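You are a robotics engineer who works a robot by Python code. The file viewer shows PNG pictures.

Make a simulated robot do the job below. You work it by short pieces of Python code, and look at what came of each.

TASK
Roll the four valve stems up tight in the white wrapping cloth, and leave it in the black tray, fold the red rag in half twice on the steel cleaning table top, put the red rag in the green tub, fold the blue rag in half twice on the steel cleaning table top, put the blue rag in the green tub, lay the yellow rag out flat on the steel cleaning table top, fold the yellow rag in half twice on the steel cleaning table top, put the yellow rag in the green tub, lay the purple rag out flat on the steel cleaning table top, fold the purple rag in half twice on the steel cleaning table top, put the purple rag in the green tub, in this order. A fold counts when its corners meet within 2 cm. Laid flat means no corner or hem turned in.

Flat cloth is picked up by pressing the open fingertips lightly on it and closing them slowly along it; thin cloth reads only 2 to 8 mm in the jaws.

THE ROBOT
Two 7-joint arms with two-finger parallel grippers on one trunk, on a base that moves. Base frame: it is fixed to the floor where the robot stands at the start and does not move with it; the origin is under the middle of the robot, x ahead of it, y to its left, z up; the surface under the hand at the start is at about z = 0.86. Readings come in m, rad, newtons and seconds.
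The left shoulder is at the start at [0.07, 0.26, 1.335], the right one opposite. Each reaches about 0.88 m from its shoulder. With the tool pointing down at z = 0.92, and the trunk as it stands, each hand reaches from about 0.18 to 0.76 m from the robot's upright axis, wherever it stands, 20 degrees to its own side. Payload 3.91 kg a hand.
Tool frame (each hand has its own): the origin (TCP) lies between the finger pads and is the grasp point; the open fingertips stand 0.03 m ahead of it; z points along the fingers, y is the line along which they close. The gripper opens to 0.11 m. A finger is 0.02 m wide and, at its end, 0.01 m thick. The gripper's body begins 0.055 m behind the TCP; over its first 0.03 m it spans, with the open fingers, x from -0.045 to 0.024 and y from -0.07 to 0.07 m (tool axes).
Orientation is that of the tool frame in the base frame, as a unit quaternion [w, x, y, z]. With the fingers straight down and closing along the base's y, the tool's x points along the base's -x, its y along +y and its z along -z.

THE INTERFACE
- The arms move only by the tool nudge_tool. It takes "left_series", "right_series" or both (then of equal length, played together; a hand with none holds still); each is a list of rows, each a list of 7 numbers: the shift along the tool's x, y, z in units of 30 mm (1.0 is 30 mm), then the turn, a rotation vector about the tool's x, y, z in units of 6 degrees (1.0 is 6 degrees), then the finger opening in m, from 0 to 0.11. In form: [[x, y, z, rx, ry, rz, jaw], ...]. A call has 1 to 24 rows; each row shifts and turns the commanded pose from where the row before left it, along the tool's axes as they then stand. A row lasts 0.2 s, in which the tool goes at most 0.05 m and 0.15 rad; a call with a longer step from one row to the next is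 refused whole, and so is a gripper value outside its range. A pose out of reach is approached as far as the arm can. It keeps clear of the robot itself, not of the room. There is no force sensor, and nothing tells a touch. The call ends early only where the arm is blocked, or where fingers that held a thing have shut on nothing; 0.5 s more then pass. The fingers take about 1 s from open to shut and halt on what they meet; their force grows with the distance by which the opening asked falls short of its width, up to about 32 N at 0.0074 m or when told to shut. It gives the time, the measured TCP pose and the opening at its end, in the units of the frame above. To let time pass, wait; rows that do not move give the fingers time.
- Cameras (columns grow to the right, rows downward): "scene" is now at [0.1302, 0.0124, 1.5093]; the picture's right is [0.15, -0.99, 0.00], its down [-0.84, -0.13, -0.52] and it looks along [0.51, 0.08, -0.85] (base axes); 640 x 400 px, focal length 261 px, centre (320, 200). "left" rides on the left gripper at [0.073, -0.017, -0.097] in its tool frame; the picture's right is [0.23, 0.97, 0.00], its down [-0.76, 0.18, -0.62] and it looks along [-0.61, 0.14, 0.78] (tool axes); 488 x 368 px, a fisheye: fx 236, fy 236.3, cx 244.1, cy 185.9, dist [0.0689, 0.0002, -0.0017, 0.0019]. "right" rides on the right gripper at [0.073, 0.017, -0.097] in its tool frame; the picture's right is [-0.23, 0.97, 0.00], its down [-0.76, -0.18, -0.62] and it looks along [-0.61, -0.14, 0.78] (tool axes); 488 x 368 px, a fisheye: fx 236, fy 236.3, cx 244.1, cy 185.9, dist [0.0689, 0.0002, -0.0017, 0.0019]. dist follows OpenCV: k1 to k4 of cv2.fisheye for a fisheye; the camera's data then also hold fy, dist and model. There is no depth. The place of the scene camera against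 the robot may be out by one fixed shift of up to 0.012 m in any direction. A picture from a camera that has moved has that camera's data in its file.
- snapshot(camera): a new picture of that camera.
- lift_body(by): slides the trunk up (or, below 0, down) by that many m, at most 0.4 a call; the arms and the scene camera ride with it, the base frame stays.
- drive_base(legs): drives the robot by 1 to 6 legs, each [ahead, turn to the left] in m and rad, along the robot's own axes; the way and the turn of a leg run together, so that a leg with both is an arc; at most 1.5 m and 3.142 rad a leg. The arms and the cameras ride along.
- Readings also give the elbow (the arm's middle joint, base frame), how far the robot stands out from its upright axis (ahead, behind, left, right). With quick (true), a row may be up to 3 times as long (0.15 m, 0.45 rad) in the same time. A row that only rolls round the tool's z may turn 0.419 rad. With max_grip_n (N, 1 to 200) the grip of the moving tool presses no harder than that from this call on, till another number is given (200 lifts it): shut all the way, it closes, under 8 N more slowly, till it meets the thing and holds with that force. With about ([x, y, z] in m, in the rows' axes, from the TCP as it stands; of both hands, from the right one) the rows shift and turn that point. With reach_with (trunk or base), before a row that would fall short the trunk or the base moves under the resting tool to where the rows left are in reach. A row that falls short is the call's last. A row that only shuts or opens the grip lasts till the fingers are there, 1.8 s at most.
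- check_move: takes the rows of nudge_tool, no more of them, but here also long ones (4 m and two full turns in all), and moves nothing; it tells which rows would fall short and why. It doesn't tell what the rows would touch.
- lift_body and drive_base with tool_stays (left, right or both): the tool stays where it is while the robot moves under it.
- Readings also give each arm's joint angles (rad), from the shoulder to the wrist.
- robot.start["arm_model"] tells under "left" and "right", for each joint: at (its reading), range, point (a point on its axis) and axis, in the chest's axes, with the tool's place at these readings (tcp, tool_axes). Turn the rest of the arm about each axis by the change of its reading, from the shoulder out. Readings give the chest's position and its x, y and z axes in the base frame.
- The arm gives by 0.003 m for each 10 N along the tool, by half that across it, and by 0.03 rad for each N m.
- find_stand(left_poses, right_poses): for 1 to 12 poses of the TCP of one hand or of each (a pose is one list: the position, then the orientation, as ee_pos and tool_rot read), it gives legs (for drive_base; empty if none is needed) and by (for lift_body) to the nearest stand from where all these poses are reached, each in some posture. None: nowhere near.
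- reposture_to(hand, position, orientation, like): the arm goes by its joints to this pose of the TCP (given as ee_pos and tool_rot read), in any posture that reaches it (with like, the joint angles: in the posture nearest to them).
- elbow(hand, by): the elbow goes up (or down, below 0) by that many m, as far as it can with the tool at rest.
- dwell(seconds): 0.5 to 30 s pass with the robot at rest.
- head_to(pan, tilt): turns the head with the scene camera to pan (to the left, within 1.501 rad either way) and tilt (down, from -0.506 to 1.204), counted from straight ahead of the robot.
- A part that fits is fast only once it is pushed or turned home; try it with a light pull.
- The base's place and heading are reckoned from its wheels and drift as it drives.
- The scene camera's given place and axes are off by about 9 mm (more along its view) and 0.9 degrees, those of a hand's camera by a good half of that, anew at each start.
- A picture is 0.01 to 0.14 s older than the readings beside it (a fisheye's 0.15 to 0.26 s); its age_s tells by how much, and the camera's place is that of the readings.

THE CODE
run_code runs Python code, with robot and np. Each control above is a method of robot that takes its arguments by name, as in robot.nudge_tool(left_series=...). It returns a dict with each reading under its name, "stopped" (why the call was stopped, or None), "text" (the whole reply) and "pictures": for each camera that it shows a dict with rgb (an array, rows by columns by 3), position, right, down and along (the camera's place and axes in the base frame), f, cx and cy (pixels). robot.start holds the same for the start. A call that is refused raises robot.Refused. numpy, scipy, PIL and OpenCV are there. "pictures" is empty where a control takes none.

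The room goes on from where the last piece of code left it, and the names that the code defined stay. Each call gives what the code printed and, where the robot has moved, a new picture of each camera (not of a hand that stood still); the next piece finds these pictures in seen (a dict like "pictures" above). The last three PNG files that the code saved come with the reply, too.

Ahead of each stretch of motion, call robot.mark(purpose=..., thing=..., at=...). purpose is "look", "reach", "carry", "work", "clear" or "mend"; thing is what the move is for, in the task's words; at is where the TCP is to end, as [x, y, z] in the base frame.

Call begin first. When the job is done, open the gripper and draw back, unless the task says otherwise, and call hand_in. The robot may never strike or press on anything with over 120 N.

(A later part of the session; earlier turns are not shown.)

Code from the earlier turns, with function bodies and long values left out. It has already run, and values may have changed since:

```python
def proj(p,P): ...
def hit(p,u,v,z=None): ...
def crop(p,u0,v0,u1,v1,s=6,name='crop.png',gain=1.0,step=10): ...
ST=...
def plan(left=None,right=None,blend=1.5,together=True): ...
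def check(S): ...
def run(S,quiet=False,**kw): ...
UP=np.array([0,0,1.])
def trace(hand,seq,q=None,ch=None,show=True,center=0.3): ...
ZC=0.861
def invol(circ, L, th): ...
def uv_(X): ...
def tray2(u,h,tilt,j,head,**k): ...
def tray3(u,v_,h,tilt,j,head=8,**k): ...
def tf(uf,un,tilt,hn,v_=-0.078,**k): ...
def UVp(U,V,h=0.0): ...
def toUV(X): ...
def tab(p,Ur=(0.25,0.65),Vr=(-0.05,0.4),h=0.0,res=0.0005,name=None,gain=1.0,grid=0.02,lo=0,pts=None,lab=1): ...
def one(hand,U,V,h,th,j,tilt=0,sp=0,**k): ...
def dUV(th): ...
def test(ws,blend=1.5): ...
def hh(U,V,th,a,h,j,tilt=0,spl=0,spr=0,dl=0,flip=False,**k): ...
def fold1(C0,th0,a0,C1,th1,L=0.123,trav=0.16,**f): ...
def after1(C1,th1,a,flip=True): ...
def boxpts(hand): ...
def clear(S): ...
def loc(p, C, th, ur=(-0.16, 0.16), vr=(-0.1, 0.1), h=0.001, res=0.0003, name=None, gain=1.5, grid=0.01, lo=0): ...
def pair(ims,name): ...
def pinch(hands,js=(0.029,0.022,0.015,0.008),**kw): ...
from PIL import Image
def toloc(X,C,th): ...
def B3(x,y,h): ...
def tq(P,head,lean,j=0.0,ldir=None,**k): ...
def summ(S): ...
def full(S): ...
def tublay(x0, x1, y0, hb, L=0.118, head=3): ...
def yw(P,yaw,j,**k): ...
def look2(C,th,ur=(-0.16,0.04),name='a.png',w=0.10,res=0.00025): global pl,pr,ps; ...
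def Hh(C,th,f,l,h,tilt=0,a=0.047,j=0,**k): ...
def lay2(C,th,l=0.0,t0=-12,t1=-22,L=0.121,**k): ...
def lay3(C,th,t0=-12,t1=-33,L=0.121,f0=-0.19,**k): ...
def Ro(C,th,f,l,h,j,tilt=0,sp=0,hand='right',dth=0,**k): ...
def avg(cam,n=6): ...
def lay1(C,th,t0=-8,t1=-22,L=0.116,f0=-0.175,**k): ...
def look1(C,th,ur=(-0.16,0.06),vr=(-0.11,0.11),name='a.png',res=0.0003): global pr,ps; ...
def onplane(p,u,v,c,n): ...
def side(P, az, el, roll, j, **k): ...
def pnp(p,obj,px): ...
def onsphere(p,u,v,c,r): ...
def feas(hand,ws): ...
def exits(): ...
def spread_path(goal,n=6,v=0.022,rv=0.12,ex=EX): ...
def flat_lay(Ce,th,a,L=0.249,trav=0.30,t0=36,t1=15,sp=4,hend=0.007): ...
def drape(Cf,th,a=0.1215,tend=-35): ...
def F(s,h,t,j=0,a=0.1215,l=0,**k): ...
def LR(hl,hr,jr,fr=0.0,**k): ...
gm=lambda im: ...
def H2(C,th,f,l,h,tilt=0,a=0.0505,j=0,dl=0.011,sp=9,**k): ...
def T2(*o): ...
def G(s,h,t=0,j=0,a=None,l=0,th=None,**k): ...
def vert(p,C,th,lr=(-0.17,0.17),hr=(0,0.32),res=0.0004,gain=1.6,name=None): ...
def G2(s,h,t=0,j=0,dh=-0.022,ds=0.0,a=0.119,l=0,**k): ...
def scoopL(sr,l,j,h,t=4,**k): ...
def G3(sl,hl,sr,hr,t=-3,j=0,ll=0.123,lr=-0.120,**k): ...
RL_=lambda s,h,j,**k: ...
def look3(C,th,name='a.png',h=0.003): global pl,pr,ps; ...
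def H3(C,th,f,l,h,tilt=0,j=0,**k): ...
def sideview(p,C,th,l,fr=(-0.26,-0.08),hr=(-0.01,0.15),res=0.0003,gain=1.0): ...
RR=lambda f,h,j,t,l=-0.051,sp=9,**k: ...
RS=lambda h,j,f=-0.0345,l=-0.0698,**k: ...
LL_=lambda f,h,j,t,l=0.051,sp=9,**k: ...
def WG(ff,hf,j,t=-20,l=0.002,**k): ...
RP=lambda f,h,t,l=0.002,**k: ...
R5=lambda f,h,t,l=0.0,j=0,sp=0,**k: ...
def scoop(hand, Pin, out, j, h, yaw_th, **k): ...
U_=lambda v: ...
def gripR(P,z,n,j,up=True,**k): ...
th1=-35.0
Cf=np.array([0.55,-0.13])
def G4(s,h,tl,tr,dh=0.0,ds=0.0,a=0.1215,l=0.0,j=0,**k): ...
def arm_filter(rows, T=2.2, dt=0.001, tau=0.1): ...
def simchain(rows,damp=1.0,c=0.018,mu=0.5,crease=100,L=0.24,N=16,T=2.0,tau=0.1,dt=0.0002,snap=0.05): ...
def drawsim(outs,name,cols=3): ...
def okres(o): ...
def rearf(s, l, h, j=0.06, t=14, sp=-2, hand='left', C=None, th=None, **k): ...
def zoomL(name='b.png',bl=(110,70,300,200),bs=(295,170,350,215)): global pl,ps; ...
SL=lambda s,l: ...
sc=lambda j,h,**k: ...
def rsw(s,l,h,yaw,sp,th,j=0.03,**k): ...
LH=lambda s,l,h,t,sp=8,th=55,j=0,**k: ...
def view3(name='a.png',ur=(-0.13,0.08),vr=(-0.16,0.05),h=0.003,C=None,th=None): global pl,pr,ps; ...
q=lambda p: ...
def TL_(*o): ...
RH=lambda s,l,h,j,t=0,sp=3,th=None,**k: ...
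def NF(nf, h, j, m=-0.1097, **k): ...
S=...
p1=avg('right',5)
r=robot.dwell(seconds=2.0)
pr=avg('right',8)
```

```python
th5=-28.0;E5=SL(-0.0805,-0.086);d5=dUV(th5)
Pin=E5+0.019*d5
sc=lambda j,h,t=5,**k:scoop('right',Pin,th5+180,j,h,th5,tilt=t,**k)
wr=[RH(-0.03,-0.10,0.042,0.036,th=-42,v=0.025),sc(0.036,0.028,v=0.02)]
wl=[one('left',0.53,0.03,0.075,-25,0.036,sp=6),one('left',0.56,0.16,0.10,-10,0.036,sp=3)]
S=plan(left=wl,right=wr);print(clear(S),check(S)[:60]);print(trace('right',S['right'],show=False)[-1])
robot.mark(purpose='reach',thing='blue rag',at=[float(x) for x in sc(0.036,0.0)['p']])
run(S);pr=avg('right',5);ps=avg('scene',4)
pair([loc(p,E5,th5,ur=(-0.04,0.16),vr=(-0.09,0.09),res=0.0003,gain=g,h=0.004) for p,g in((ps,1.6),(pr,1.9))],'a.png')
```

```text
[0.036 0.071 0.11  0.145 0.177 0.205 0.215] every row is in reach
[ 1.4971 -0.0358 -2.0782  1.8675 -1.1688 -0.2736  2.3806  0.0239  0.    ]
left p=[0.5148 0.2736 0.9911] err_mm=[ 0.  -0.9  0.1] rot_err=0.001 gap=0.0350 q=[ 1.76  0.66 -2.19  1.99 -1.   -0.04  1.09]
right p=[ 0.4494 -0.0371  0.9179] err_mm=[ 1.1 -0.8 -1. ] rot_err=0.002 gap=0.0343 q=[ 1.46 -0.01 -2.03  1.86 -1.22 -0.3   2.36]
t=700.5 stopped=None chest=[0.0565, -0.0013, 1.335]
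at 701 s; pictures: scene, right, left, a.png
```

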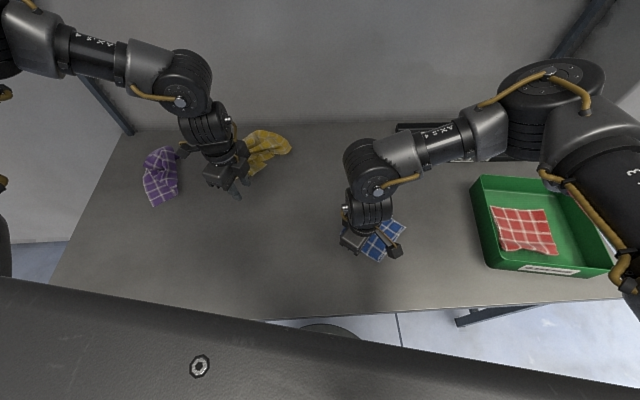

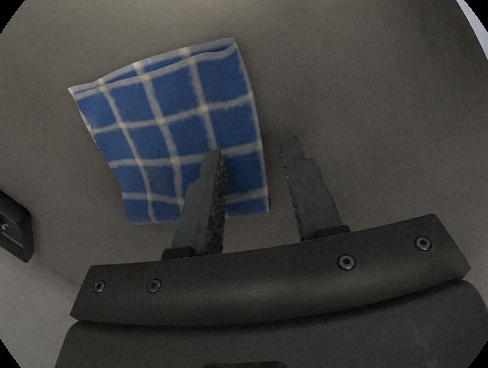

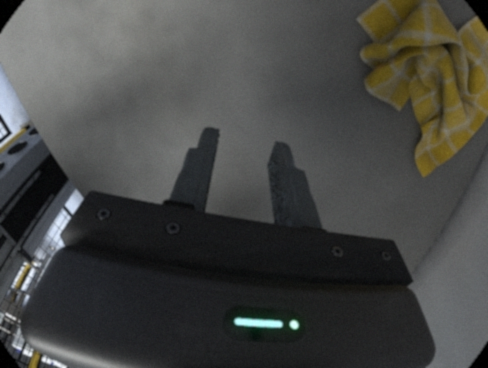

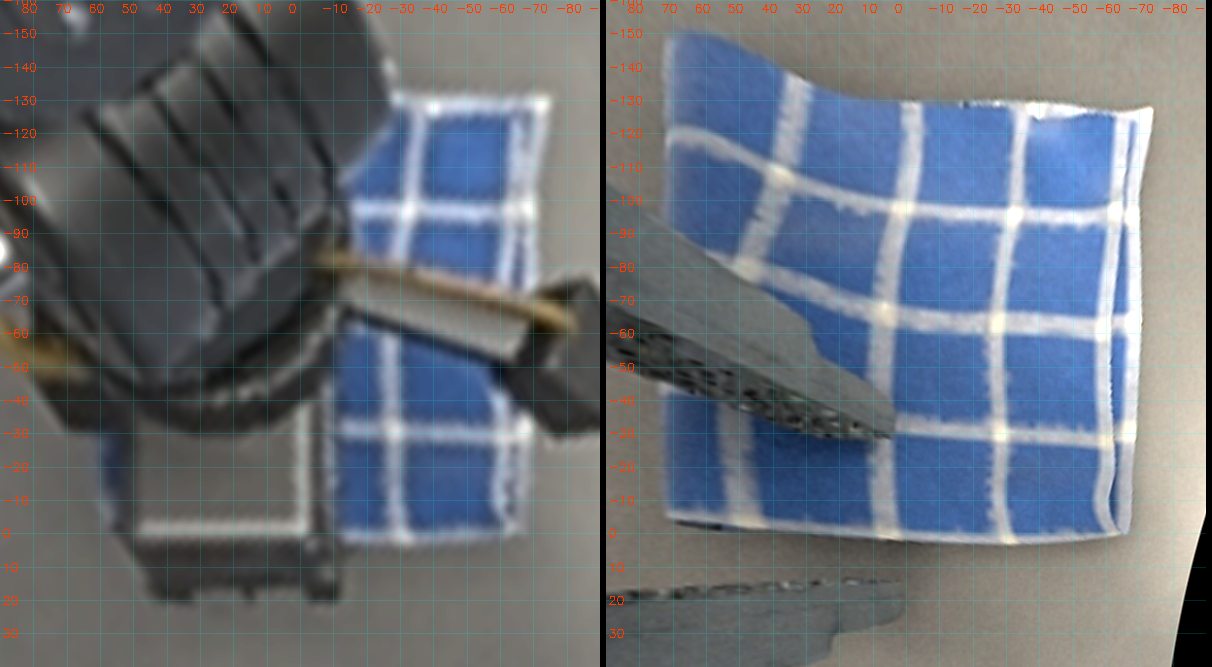

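```python
Pin=E5+0.021*d5-0.001*dUV(th5+90)
S=plan(right=[sc(0.034,0.008,v=0.012),sc(0.034,0.0012,v=0.005)],blend=1.0)
S['right']+=[(w['p'],w['R'],w['j']) for w in(sc(0.029,0.001),sc(0.024,0.0006),sc(0.019,0.0003),sc(0.014,0.0002))]
robot.mark(purpose='reach',thing='blue rag',at=[float(x) for x in S['right'][-1][0]])
run(S);p1=avg('right',4)
crop(q(p1),150,50,340,220,s=5,name='b.png');
```

```text
right p=[ 0.4601 -0.0433  0.8922] err_mm=[0.8 0.  1.1] rot_err=0.005 gap=0.0129 q=[ 1.41  0.01 -2.06  1.78 -1.18 -0.32  2.26]
t=702.8 stopped=None chest=[0.0555, -0.0008, 1.335]
at 703 s; pictures: scene, right, b.png
```

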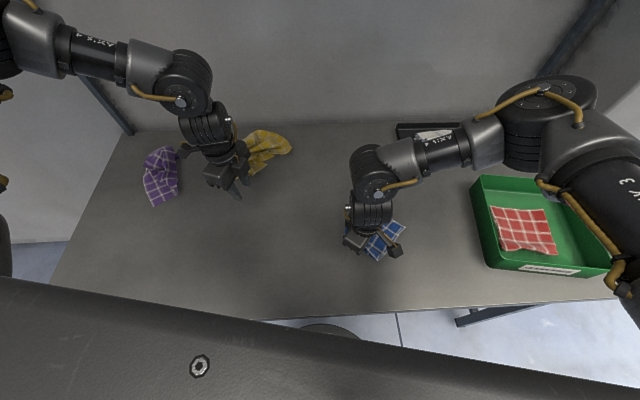

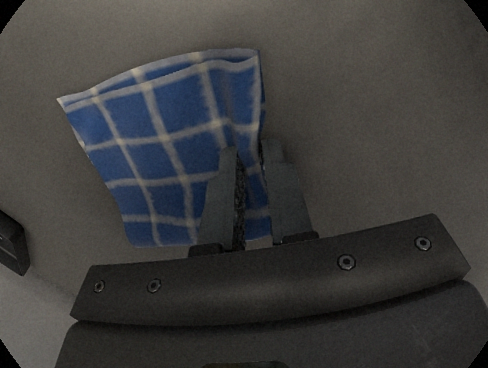

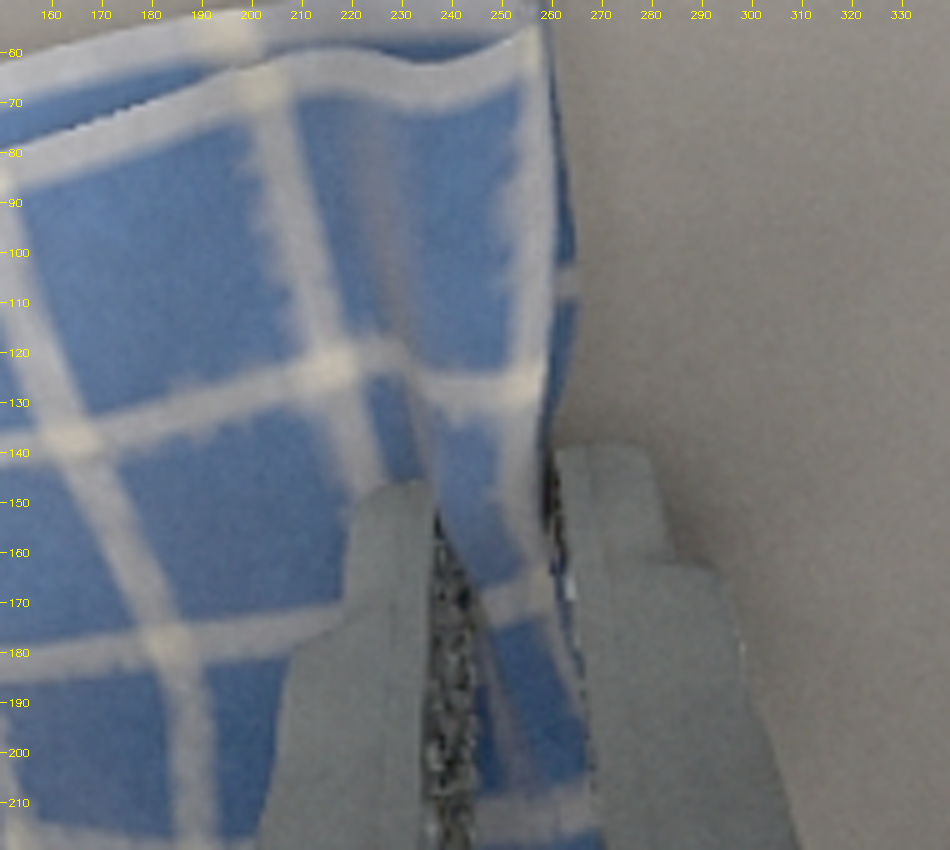

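```python
w1=sc(0.009,0.0003);w2=sc(0.005,0.0006)
run({'right':[(w1['p'],w1['R'],0.009),(w2['p'],w2['R'],0.0),(w2['p']+UP*0.0003,w2['R'],0.0),(w2['p']+UP*0.0005,w2['R'],0.0)]})
Pg=Pin-0.002*d5
robot.mark(purpose='carry',thing='blue rag',at=[float(x) for x in B3(0.54,-0.48,0.05)])
S=plan(right=[one('right',*Pg,0.014,th5,0,tilt=5,v=0.01),one('right',*(Pg+0.018*d5),0.06,th5,0,tilt=8,v=0.02)]);run(S)
pr=avg('right',5);pl=avg('left',4)
pair([crop(q(pr),90,30,340,230,s=4,name=None,step=20),crop(q(pl),100,130,350,230,s=3,name=None,step=20)],'b.png')
```

```text
right p=[ 0.464  -0.0448  0.8929] err_mm=[0.7 0.6 0.9] rot_err=0.004 gap=0.0068 q=[ 1.42  0.01 -2.06  1.77 -1.18 -0.31  2.26]
t=703.6 stopped=None chest=[0.0556, -0.0008, 1.335]
right p=[ 0.4793 -0.0536  0.9497] err_mm=[ 1.  -0.2 -1. ] rot_err=0.002 gap=0.0048 q=[ 1.55  0.01 -2.04  1.88 -1.23 -0.25  2.35]
t=705.5 stopped=None chest=[0.0564, -0.0012, 1.3386]
at 706 s; pictures: scene, right, b.png
```

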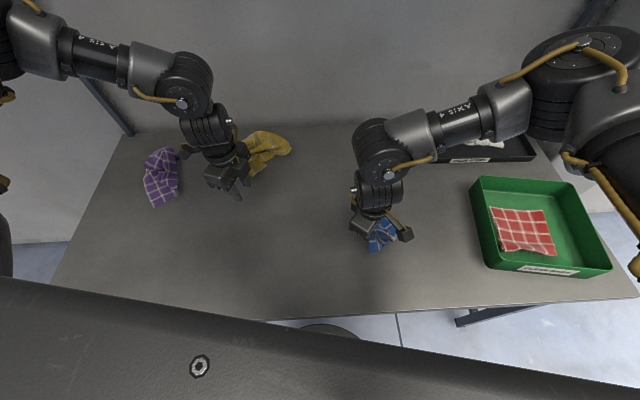

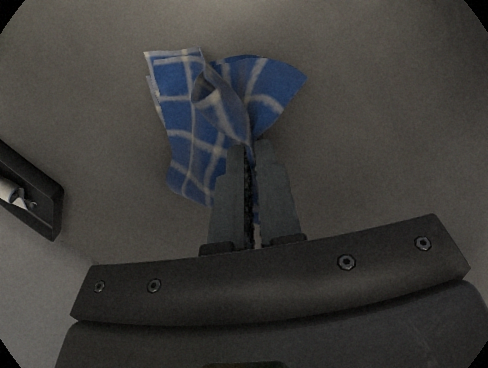

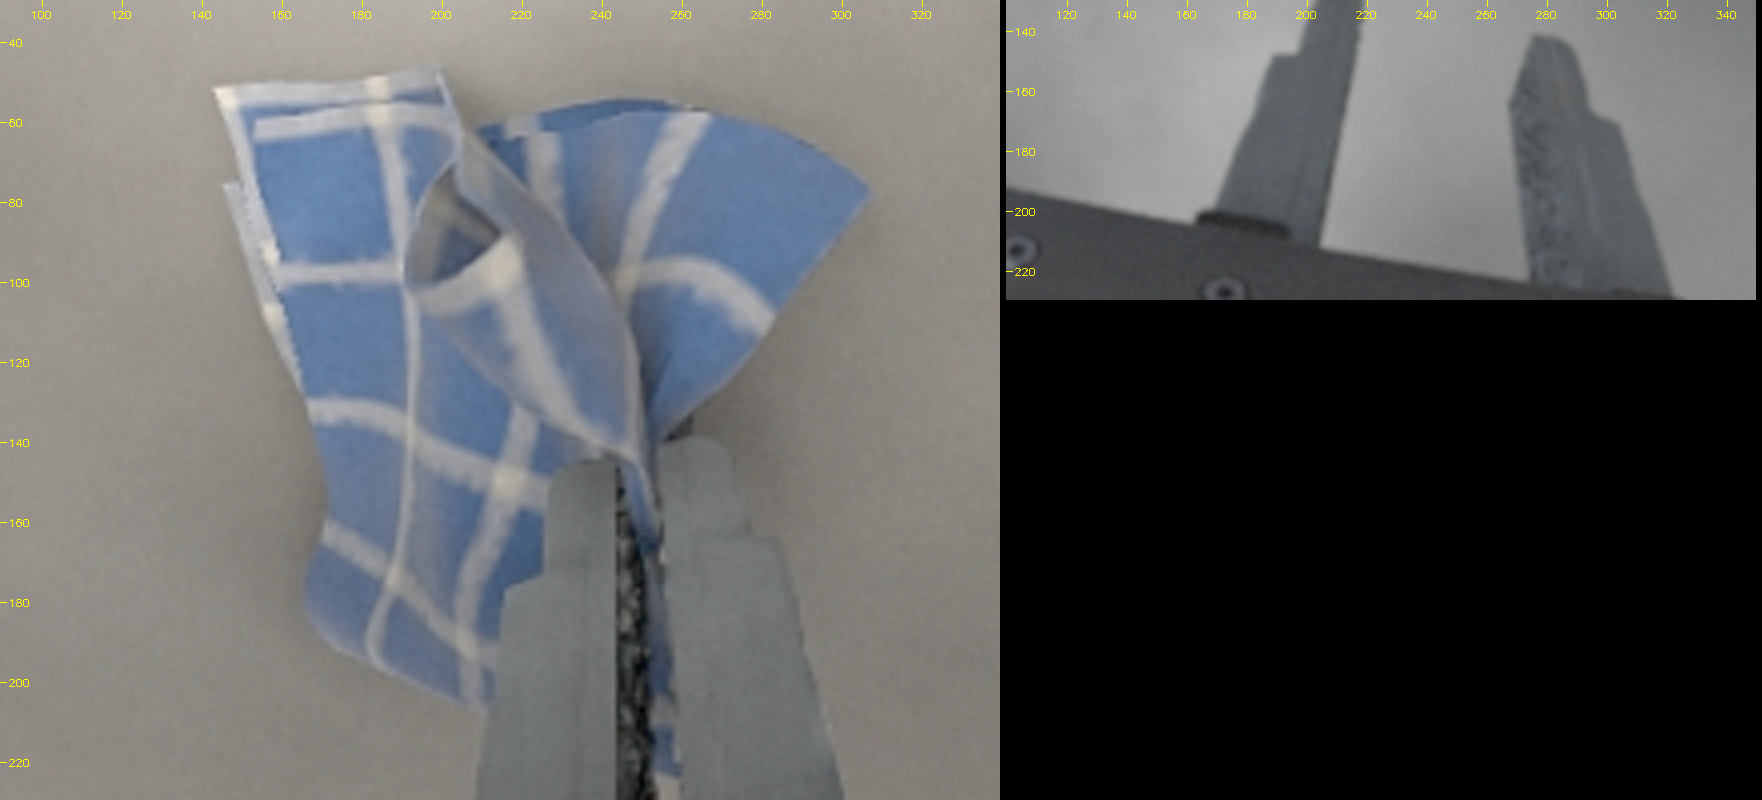

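```python
R5=lambda f,l,h,j,t=5,sp=0,hand='right',**k:Ro(E5,th5,f,l,h,j,tilt=t,sp=sp,hand=hand,**k)
wr=[R5(0.022,-0.001,0.03,0,t=8,v=0.02),R5(0.011,-0.001,0.006,0,t=8,v=0.014),R5(0.006,-0.001,0.006,0.014,t=6,n=1.5),R5(-0.008,-0.001,0.008,0.034,n=2),R5(-0.008,-0.006,0.032,0.034,v=0.018),R5(-0.002,-0.043,0.032,0.034,sp=11,v=0.02)]
S=plan(right=wr);n_=len(S['right'])
wl=[one('left',0.50,0.06,0.07,-22,0.034,sp=7,n=n_*0.55),R5(-0.002,0.062,0.042,0.034,sp=11,hand='left',n=n_*0.35)]
S=plan(left=wl,right=wr);print(clear(S),check(S)[:60])
assert clear(S).min()>0.015
robot.mark(purpose='mend',thing='blue rag',at=[float(x) for x in S['right'][-1][0]])
run(S);view3(ur=(-0.04,0.16),vr=(-0.09,0.09),h=0.004,C=E5,th=th5)
```

```text
[0.216 0.204 0.192 0.176 0.162 0.148 0.133 0.116 0.096 0.079 0.076 0.074 0.059 0.05 ] every row is in reach
left p=[0.4774 0.0247 0.9321] err_mm=[-0.1 -0.2 -0.2] rot_err=0.004 gap=0.0350 q=[ 1.52  0.14 -2.06  1.84 -0.88 -0.17  1.13]
right p=[ 0.4241 -0.078   0.9224] err_mm=[ 1.3 -0.   0.1] rot_err=0.005 gap=0.0337 q=[ 1.46  0.17 -2.08  2.14 -1.1  -0.57  2.38]
t=708.8 stopped=None chest=[0.0564, -0.0009, 1.3342]
at 709 s; pictures: scene, right, left, a.png
```

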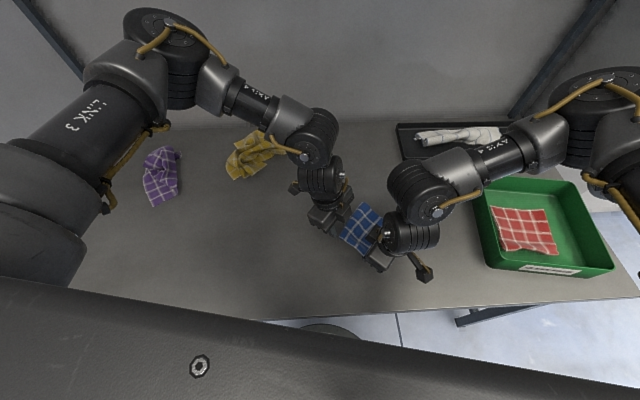

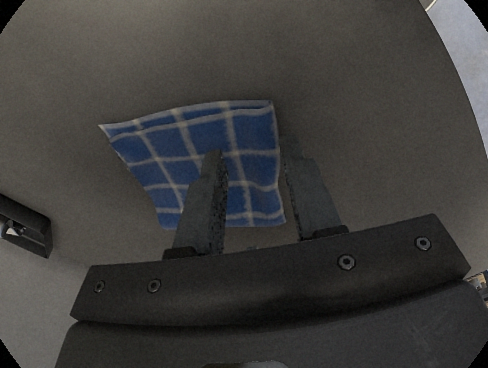

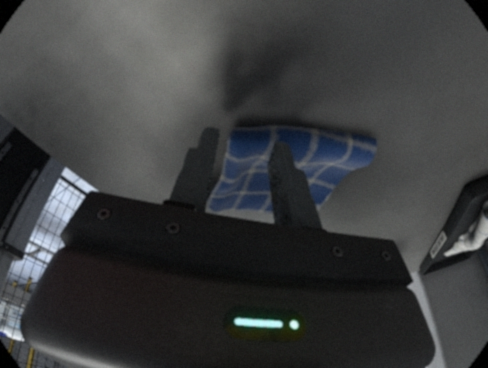

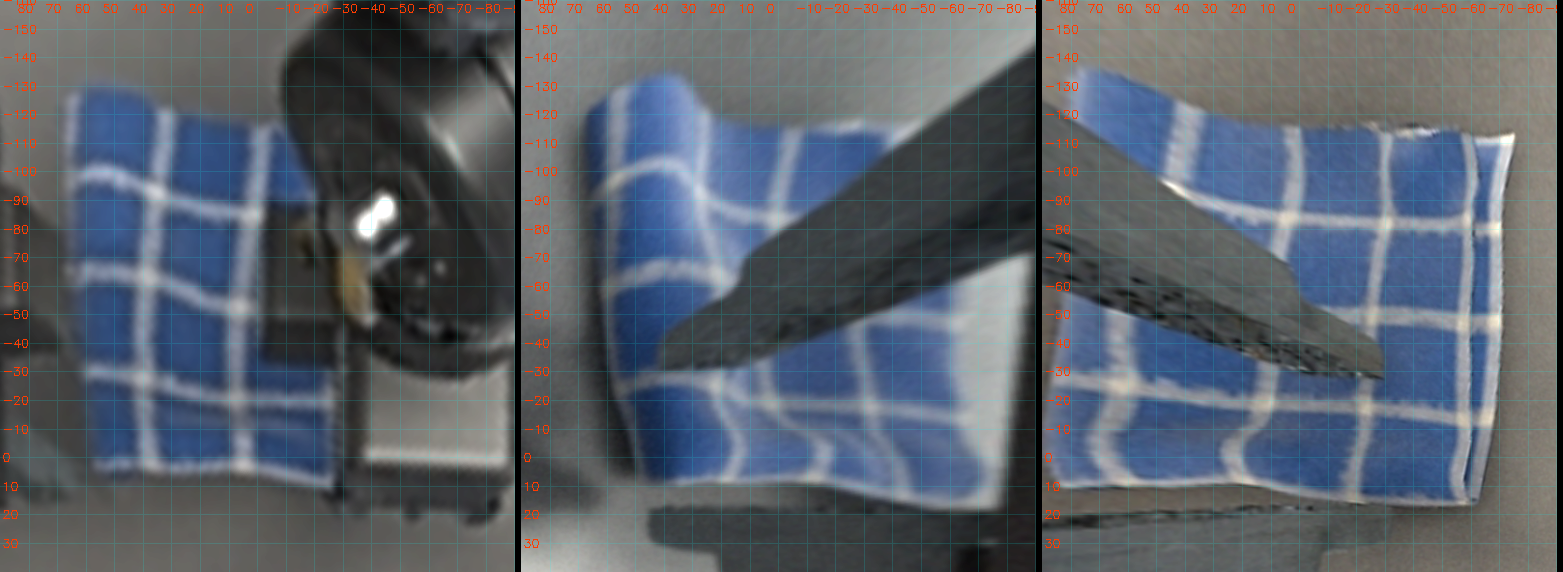

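```python
pr=avg('right',12)
crop(q(pr),90,105,190,185,s=12,name='b.png',step=5);
print(toloc(pr['position'],E5,th5))
print(ST['rd']['text'][-700:])
```

```text
[-0.0222 -0.1377  0.1364]
065, 1.838, -0.885, -0.169, 1.133]
left_elbow: [0.502, 0.285, 1.303]
right_ee_pos: [0.4241, -0.078, 0.9224]
right_tool_rot: [0.102, -0.515, 0.851, 0.012]
right_finger_gap: 0.0337
right_joint angles: [1.457, 0.166, -2.084, 2.142, -1.1, -0.572, 2.384]
right_elbow: [0.501, -0.295, 1.276]
left joints allow a turn about the tool's z of: [4.189, -1.92]
right joints allow a turn about the tool's z of: [0.698, -5.411]
trunk travel left (down, up): [-0.845, 0.095]
robot x, y, heading: [0.0565, -0.0066, 0.006]
stands out: [0.52, 0.28, 0.36, 0.38]
chest position: [0.0564, -0.0009, 1.3342]
chest axes: [[1.0, 0.0049, -0.0002], [-0.0049, 1.0, -0.0003], [0.0002, 0.0003, 1.0]]
head pan, tilt: [0.154, 1.025]
at 709 s; pictures: b.png
```

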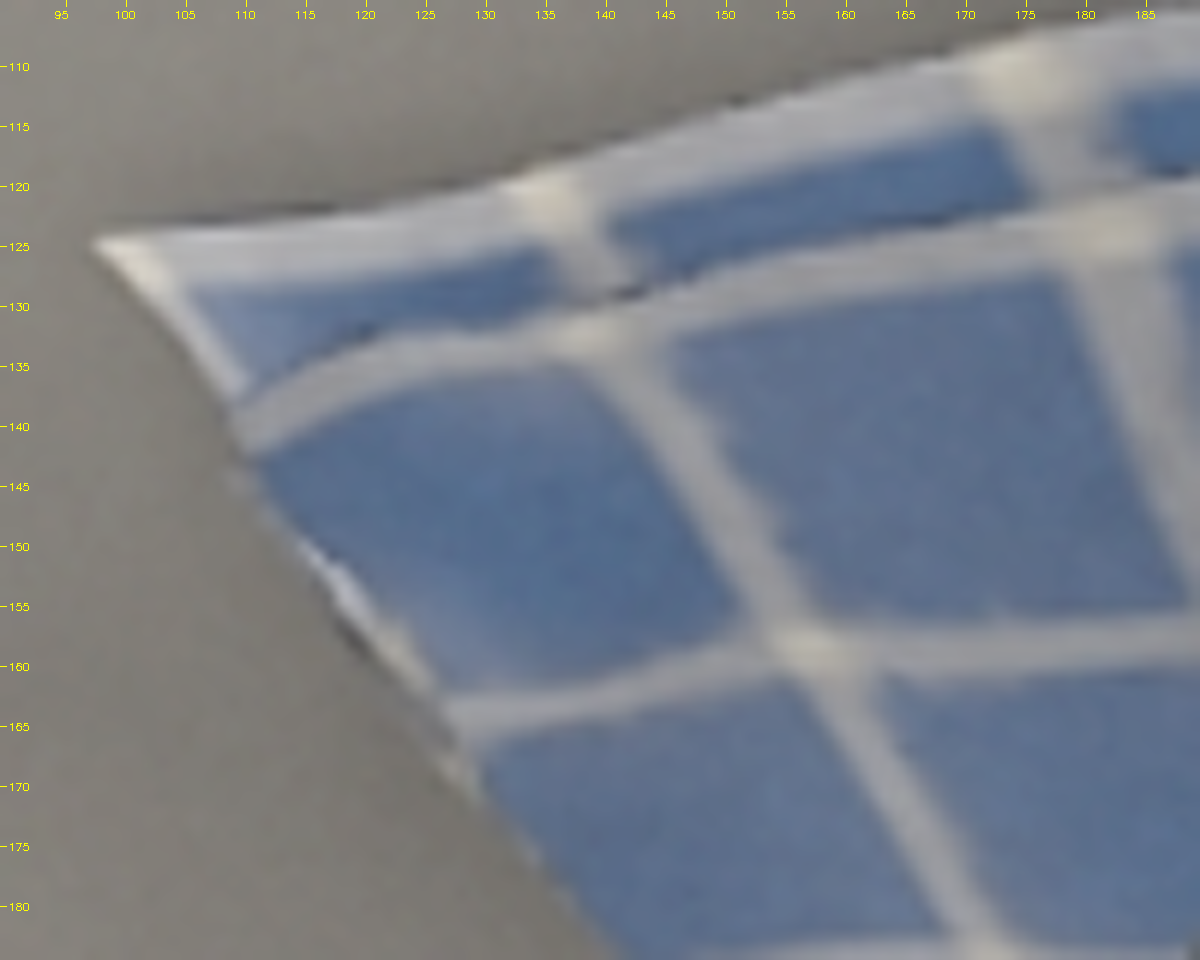

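```python
for nm,uv,hs in(('TL',(97.5,124.5),(0.004,0.010)),('BL',(109.5,139),(0.006,0.014)),('low corner?',(108.5,144),(0.002,)),('TL col1',(122,158),(0.005,0.012)),('low col1',(127,168),(0.002,)),('BL col1',(127.5,164.5),(0.008,0.014))):
    print(nm,[np.round(toloc(hit(pr,*uv,z=ZC+h_),E5,th5)*1000,1) for h_ in hs])
im=crop(pr,95,125,140,180,s=20,name=None,step=5).astype(float);im=np.clip((im-35)*4.0,0,255).astype(np.uint8);Image.fromarray(im).save('a.png')
pl=avg('left',8);print(toloc(pl['position'],E5,th5),proj(pl,UVp(*(E5+0.113*d5-0.07*dUV(th5+90)),0.005)))
```

```text
TL [array([113.1, -75.4,   4. ]), array([107. , -78.2,  10. ])]
BL [array([109.8, -61.1,   6. ]), array([101.7, -65.8,  14. ])]
low corner? [array([118.3, -54.4,   2. ])]
TL col1 [array([112.5, -39.4,   5. ]), array([105.3, -44.6,  12. ])]
low col1 [array([118.4, -25. ,   2. ])]
BL col1 [array([108.9, -33.7,   8. ]), array([102.8, -38.5,  14. ])]
[-0.0278  0.1596  0.1575] [308.305  219.1151]
at 709 s; pictures: a.png
```

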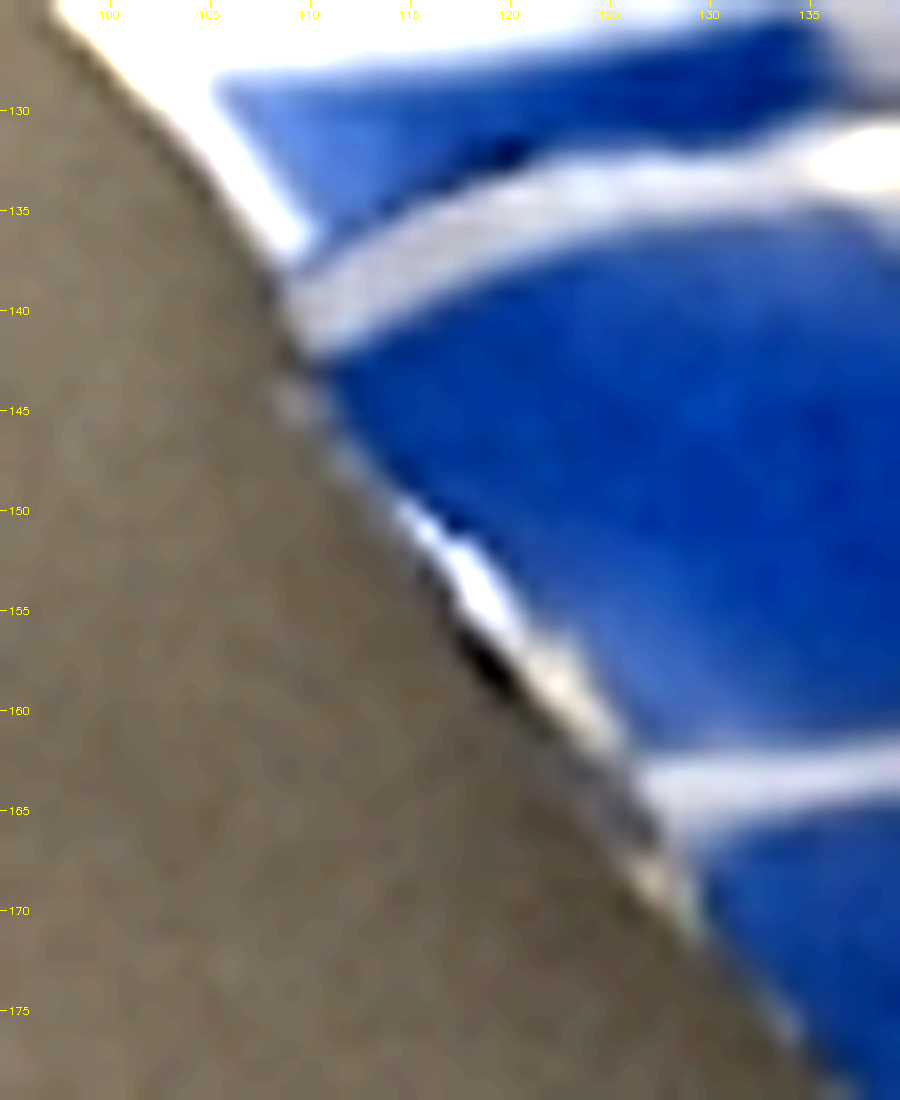

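```python
wr=[R5(0.05,-0.064,0.034,0.014,t=3,sp=4,v=0.03),R5(0.096,-0.078,0.02,0.0,t=0,sp=-3,v=0.025),R5(0.097,-0.078,0.005,0.0,t=0,sp=-3,v=0.01),R5(0.097,-0.078,0.0004,0.0,t=0,sp=-3,v=0.004)]
S=plan(right=wr,blend=1.0);print(clear(S).min(),check(S)[:60])
robot.mark(purpose='work',thing='blue rag',at=[float(x) for x in S['right'][-1][0]])
run(S);p1=avg('right',5)
crop(q(p1),170,95,330,215,s=6,name='b.png');
```

```text
0.053 every row is in reach
right p=[ 0.5004 -0.151   0.8919] err_mm=[ 0.9 -0.9  0.5] rot_err=0.006 gap=0.0000 q=[ 1.47  0.28 -2.12  1.78 -1.07 -0.19  1.96]
t=710.8 stopped=None chest=[0.056, -0.0012, 1.3357]
at 711 s; pictures: scene, right, b.png
```

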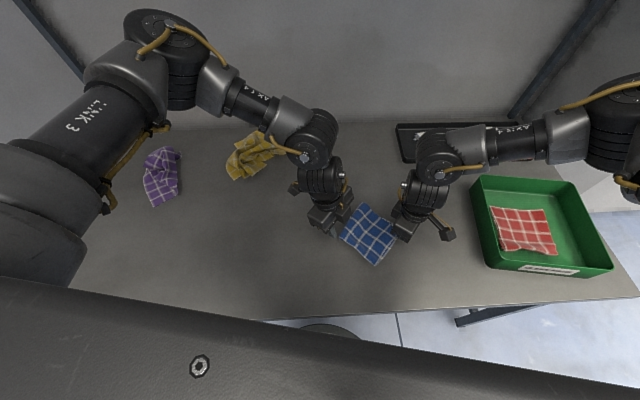

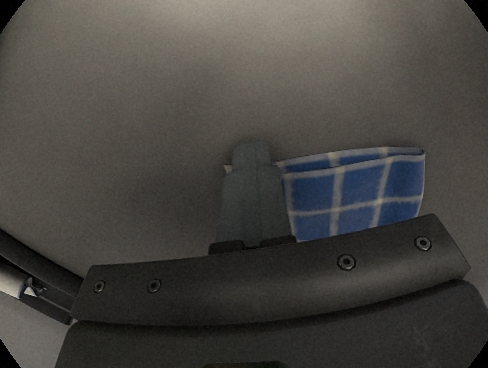

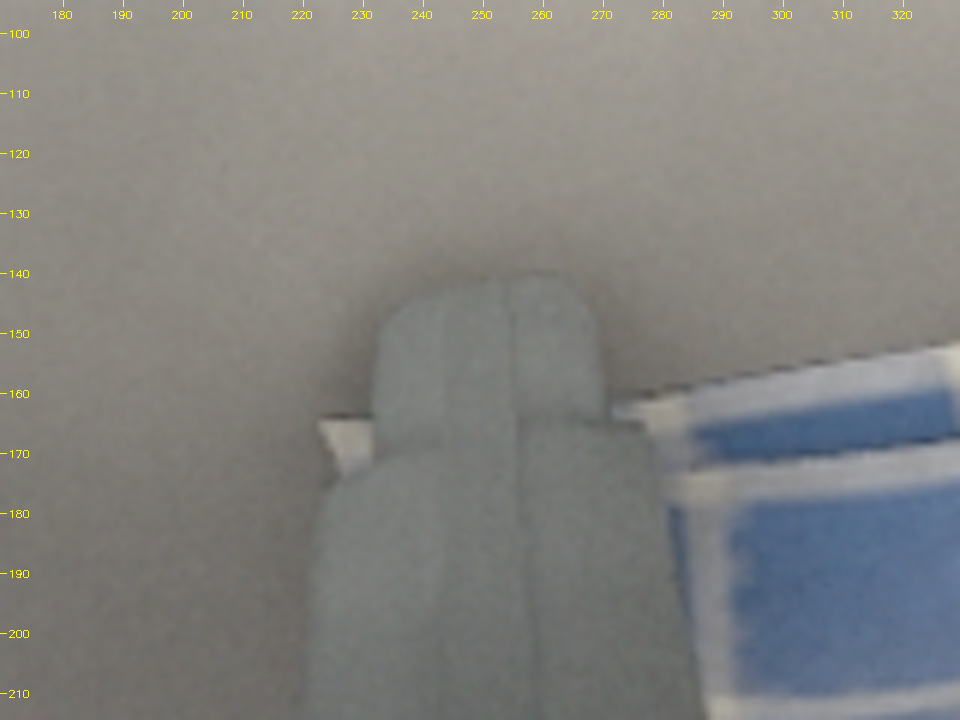

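```python
for nm,uv,h_ in(('TL',(222.5,164.5),0.003),('row1',(282,162),0.003),('finger end',(250,141),0.002)): print(nm,np.round(toloc(hit(p1,*uv,z=ZC+h_),E5,th5)*1000,1))
run(plan(right=[R5(0.097,-0.072,0.0002,0.0,t=0,sp=-3,v=0.003)],blend=1.0));p2=avg('right',4)
pair([loc(p,E5,th5,ur=(-0.03,0.14),vr=(-0.10,-0.02),res=0.0002,gain=1.9,h=0.003) for p in(p1,p2)],'a.png')
```

```text
TL [117.2 -77.8   3. ]
row1 [ 81.7 -71.5   3. ]
finger end [ 97.7 -88.8   2. ]
right p=[ 0.5028 -0.1455  0.8918] err_mm=[ 0.5 -0.7  0.6] rot_err=0.006 gap=0.0000 q=[ 1.47  0.26 -2.11  1.76 -1.07 -0.18  1.97]
t=711.9 stopped=None chest=[0.0561, -0.0013, 1.3357]
at 712 s; pictures: scene, right, a.png
```

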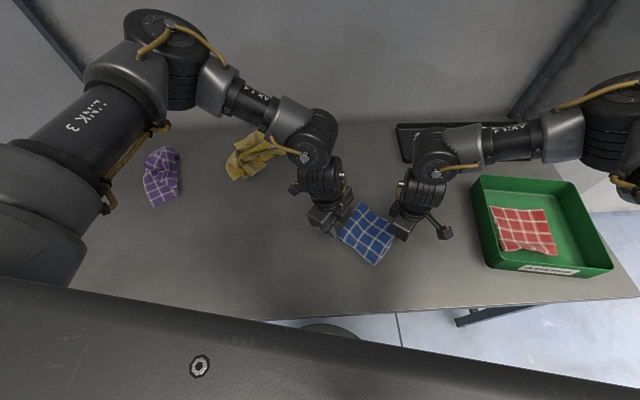

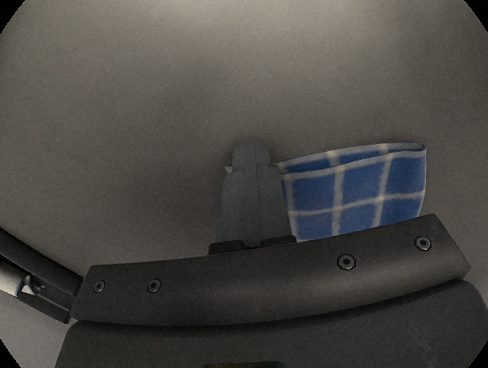

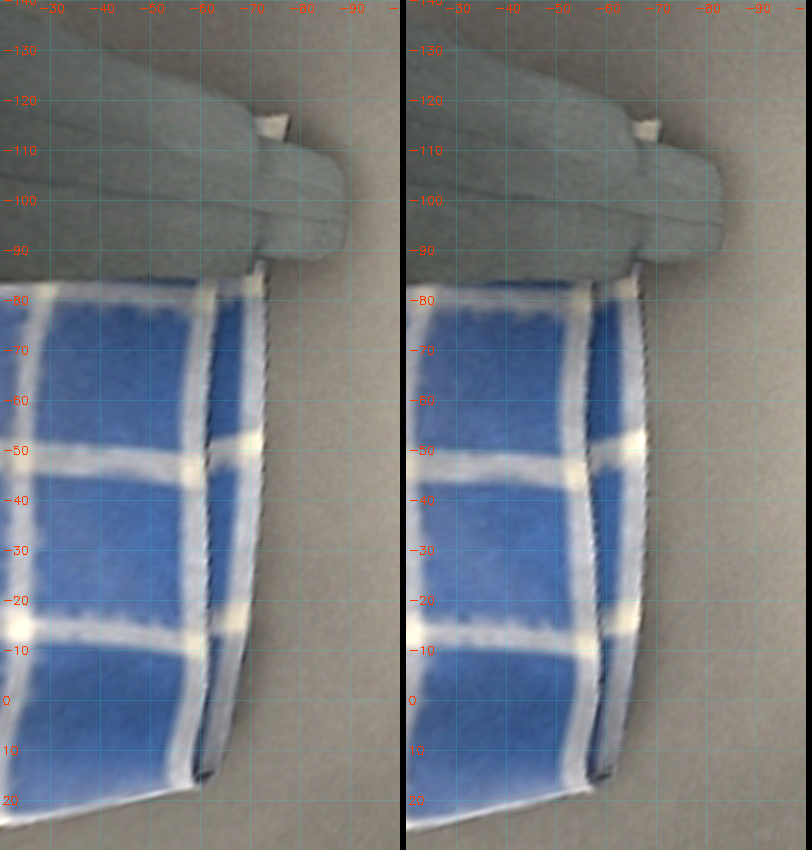

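```python
pl0=pl;pl1=avg('left',5)
run(plan(right=[R5(0.097,-0.066,0.0004,0.0,t=0,sp=-3,v=0.003)],blend=1.0));p3=avg('right',4);pl2=avg('left',5)
pair([loc(p,E5,th5,ur=(-0.03,0.15),vr=(0.01,0.09),res=0.00025,gain=1.9,h=0.01) for p in(pl0,pl1,pl2)]+[loc(p3,E5,th5,ur=(-0.03,0.15),vr=(-0.10,-0.02),res=0.00025,gain=1.9,h=0.003)],'a.png')
```

```text
right p=[ 0.5056 -0.1407  0.8918] err_mm=[ 0.5 -1.2  0.4] rot_err=0.006 gap=0.0000 q=[ 1.47  0.25 -2.11  1.74 -1.07 -0.18  1.96]
t=712.9 stopped=None chest=[0.056, -0.0013, 1.3357]
at 713 s; pictures: scene, right, a.png
```

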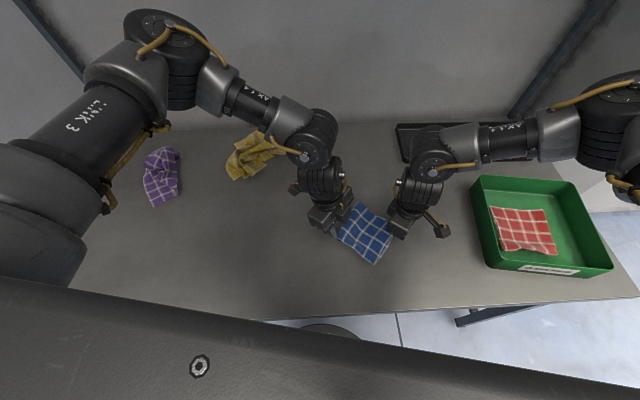

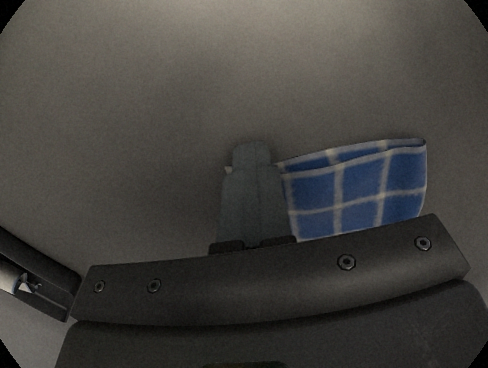

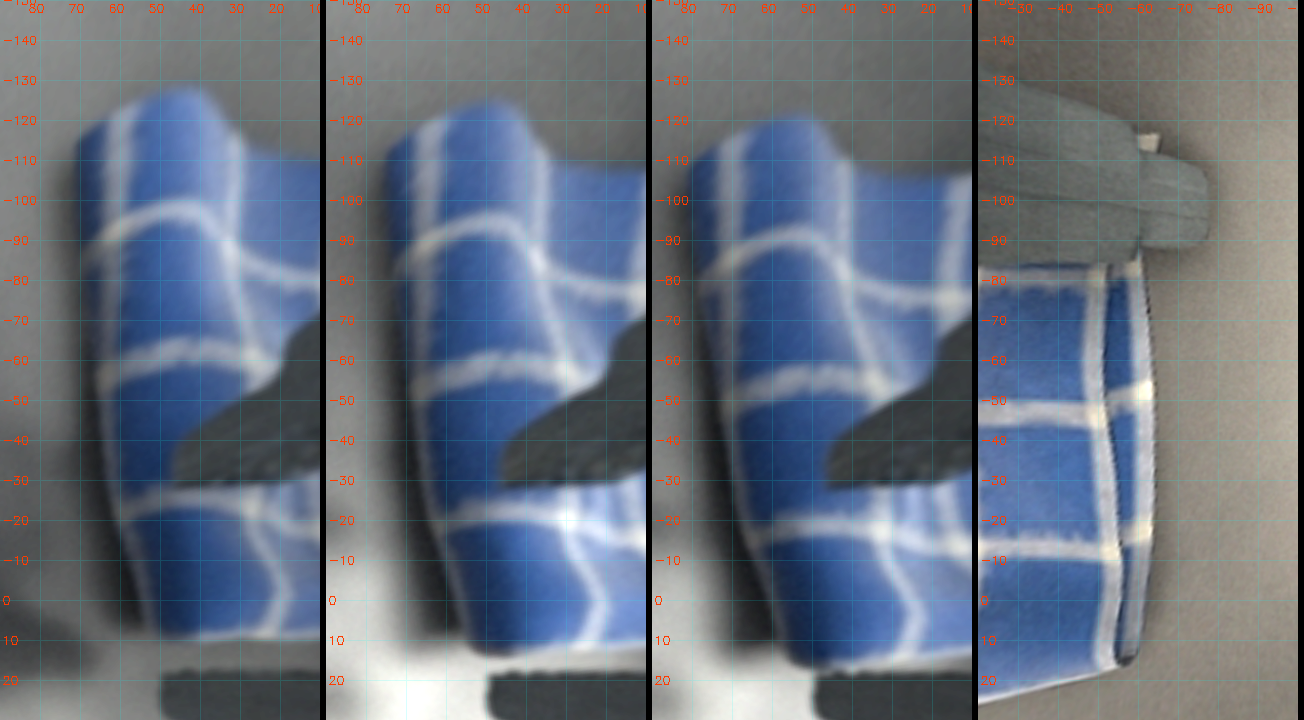

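```python
L5=lambda f,l,h,j=0.034,sp=2,dth=9,t=0,**k:Ro(E5,th5,f,l,h,j,tilt=t,sp=sp,hand='left',dth=dth,**k)
wl=[L5(0.05,0.092,0.035,sp=5,dth=5,v=0.025),L5(0.074,0.092,0.008,v=0.02),L5(0.074,0.0835,0.003,v=0.006)]
S=plan(left=wl,blend=1.0);print(clear(S).min(),check(S)[:60])
robot.mark(purpose='work',thing='blue rag',at=[float(x) for x in S['left'][-1][0]])
run(S);ps0=avg('scene',6);pl1=avg('left',4)
run(plan(right=[R5(0.097,-0.0555,0.0006,0.0,t=0,sp=-3,v=0.003)],blend=1.0));p3=avg('right',4);pl2=avg('left',5);ps=avg('scene',6)
pair([loc(p,E5,th5,ur=(-0.03,0.15),vr=(0.01,0.10),res=0.0003,gain=1.9,h=0.01) for p in(pl1,pl2)]+[loc(p,E5,th5,ur=(-0.03,0.15),vr=(-0.08,0.06),res=0.0003,gain=1.7,h=0.004) for p in(ps0,ps)]+[loc(p3,E5,th5,ur=(-0.03,0.15),vr=(-0.09,-0.02),res=0.0003,gain=1.9,h=0.003)],'a.png')
```

```text
0.048 every row is in reach
left p=[0.5541 0.0025 0.8943] err_mm=[-0.5 -0.4  0.3] rot_err=0.004 gap=0.0320 q=[ 1.46 -0.08 -2.11  1.33 -1.    0.03  1.11]
t=715.0 stopped=None chest=[0.056, -0.0012, 1.3357]
right p=[ 0.5107 -0.131   0.8918] err_mm=[ 0.6 -0.8  0.2] rot_err=0.006 gap=0.0000 q=[ 1.46  0.23 -2.1   1.71 -1.08 -0.16  1.96]
t=716.7 stopped=None chest=[0.0559, -0.0014, 1.3357]
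at 717 s; pictures: scene, right, left, a.png
```

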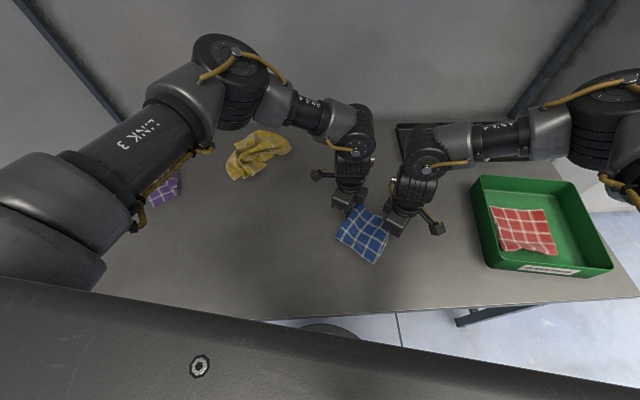

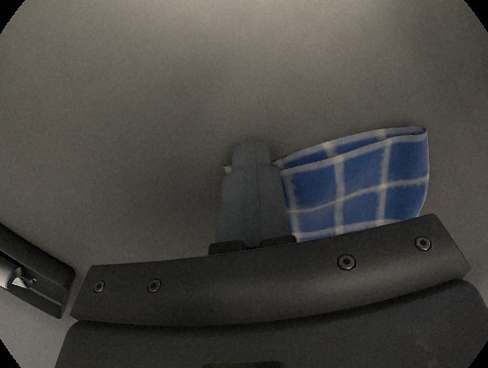

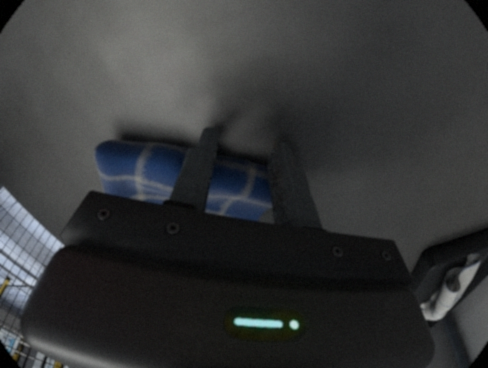

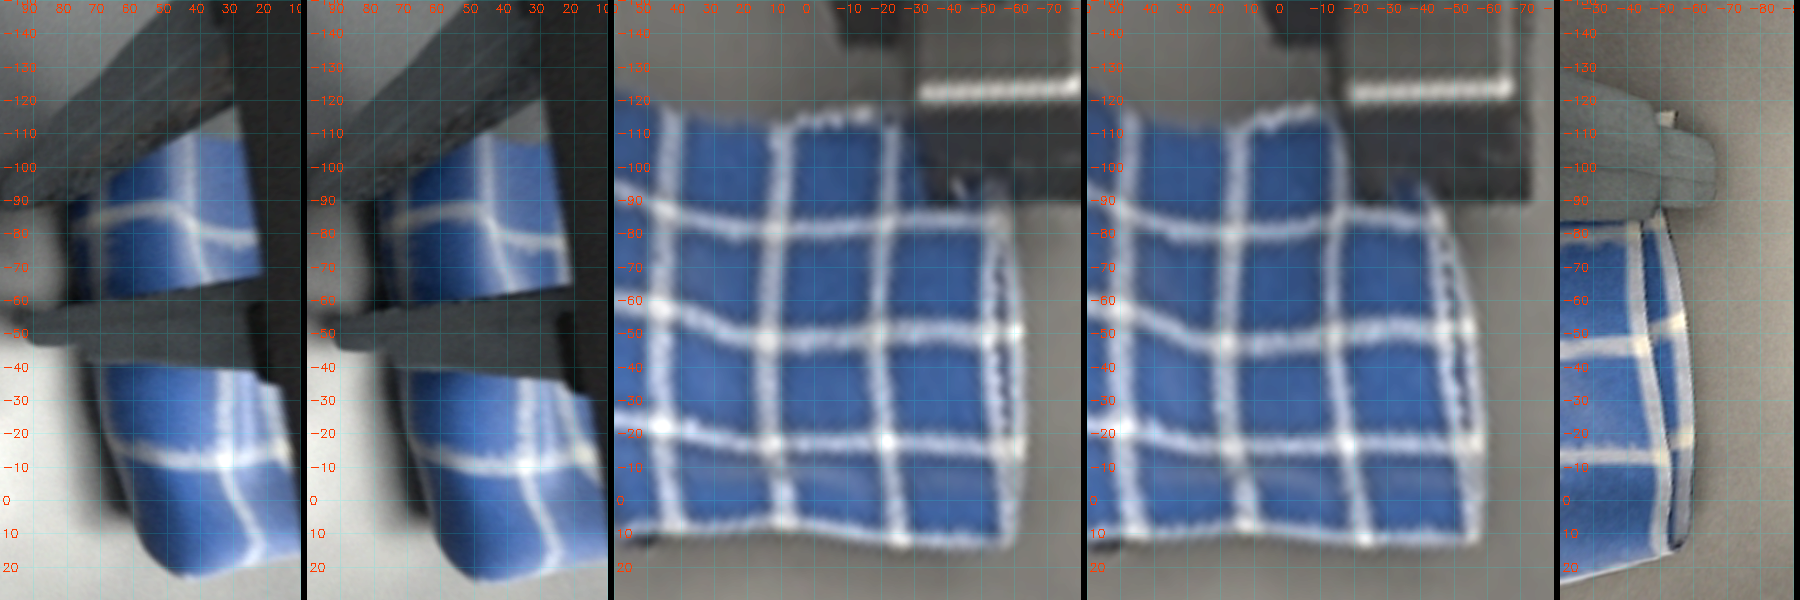

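```python
r=robot.dwell(seconds=4.0);ST['rd']=r
wr=[R5(0.097,-0.0555,0.012,0.0,t=0,sp=-3,v=0.01),R5(0.10,-0.058,0.032,0.034,t=0,sp=4,v=0.02)]
S=plan(right=wr,blend=1.0);print(clear(S).min())
robot.mark(purpose='clear',thing='blue rag',at=[float(x) for x in S['right'][-1][0]])
run(S);pr=avg('right',10)
crop(q(pr),190,90,330,200,s=8,name='b.png');print(toloc(pr['position'],E5,th5))
```

```text
0.037
right p=[ 0.5105 -0.1379  0.9225] err_mm=[ 0.7 -0.8 -0.4] rot_err=0.002 gap=0.0340 q=[ 1.51  0.35 -2.05  1.86 -1.03 -0.22  1.96]
t=722.5 stopped=None chest=[0.0563, -0.0016, 1.3357]
[ 0.0892 -0.1407  0.1474]
at 722 s; pictures: scene, right, b.png
```

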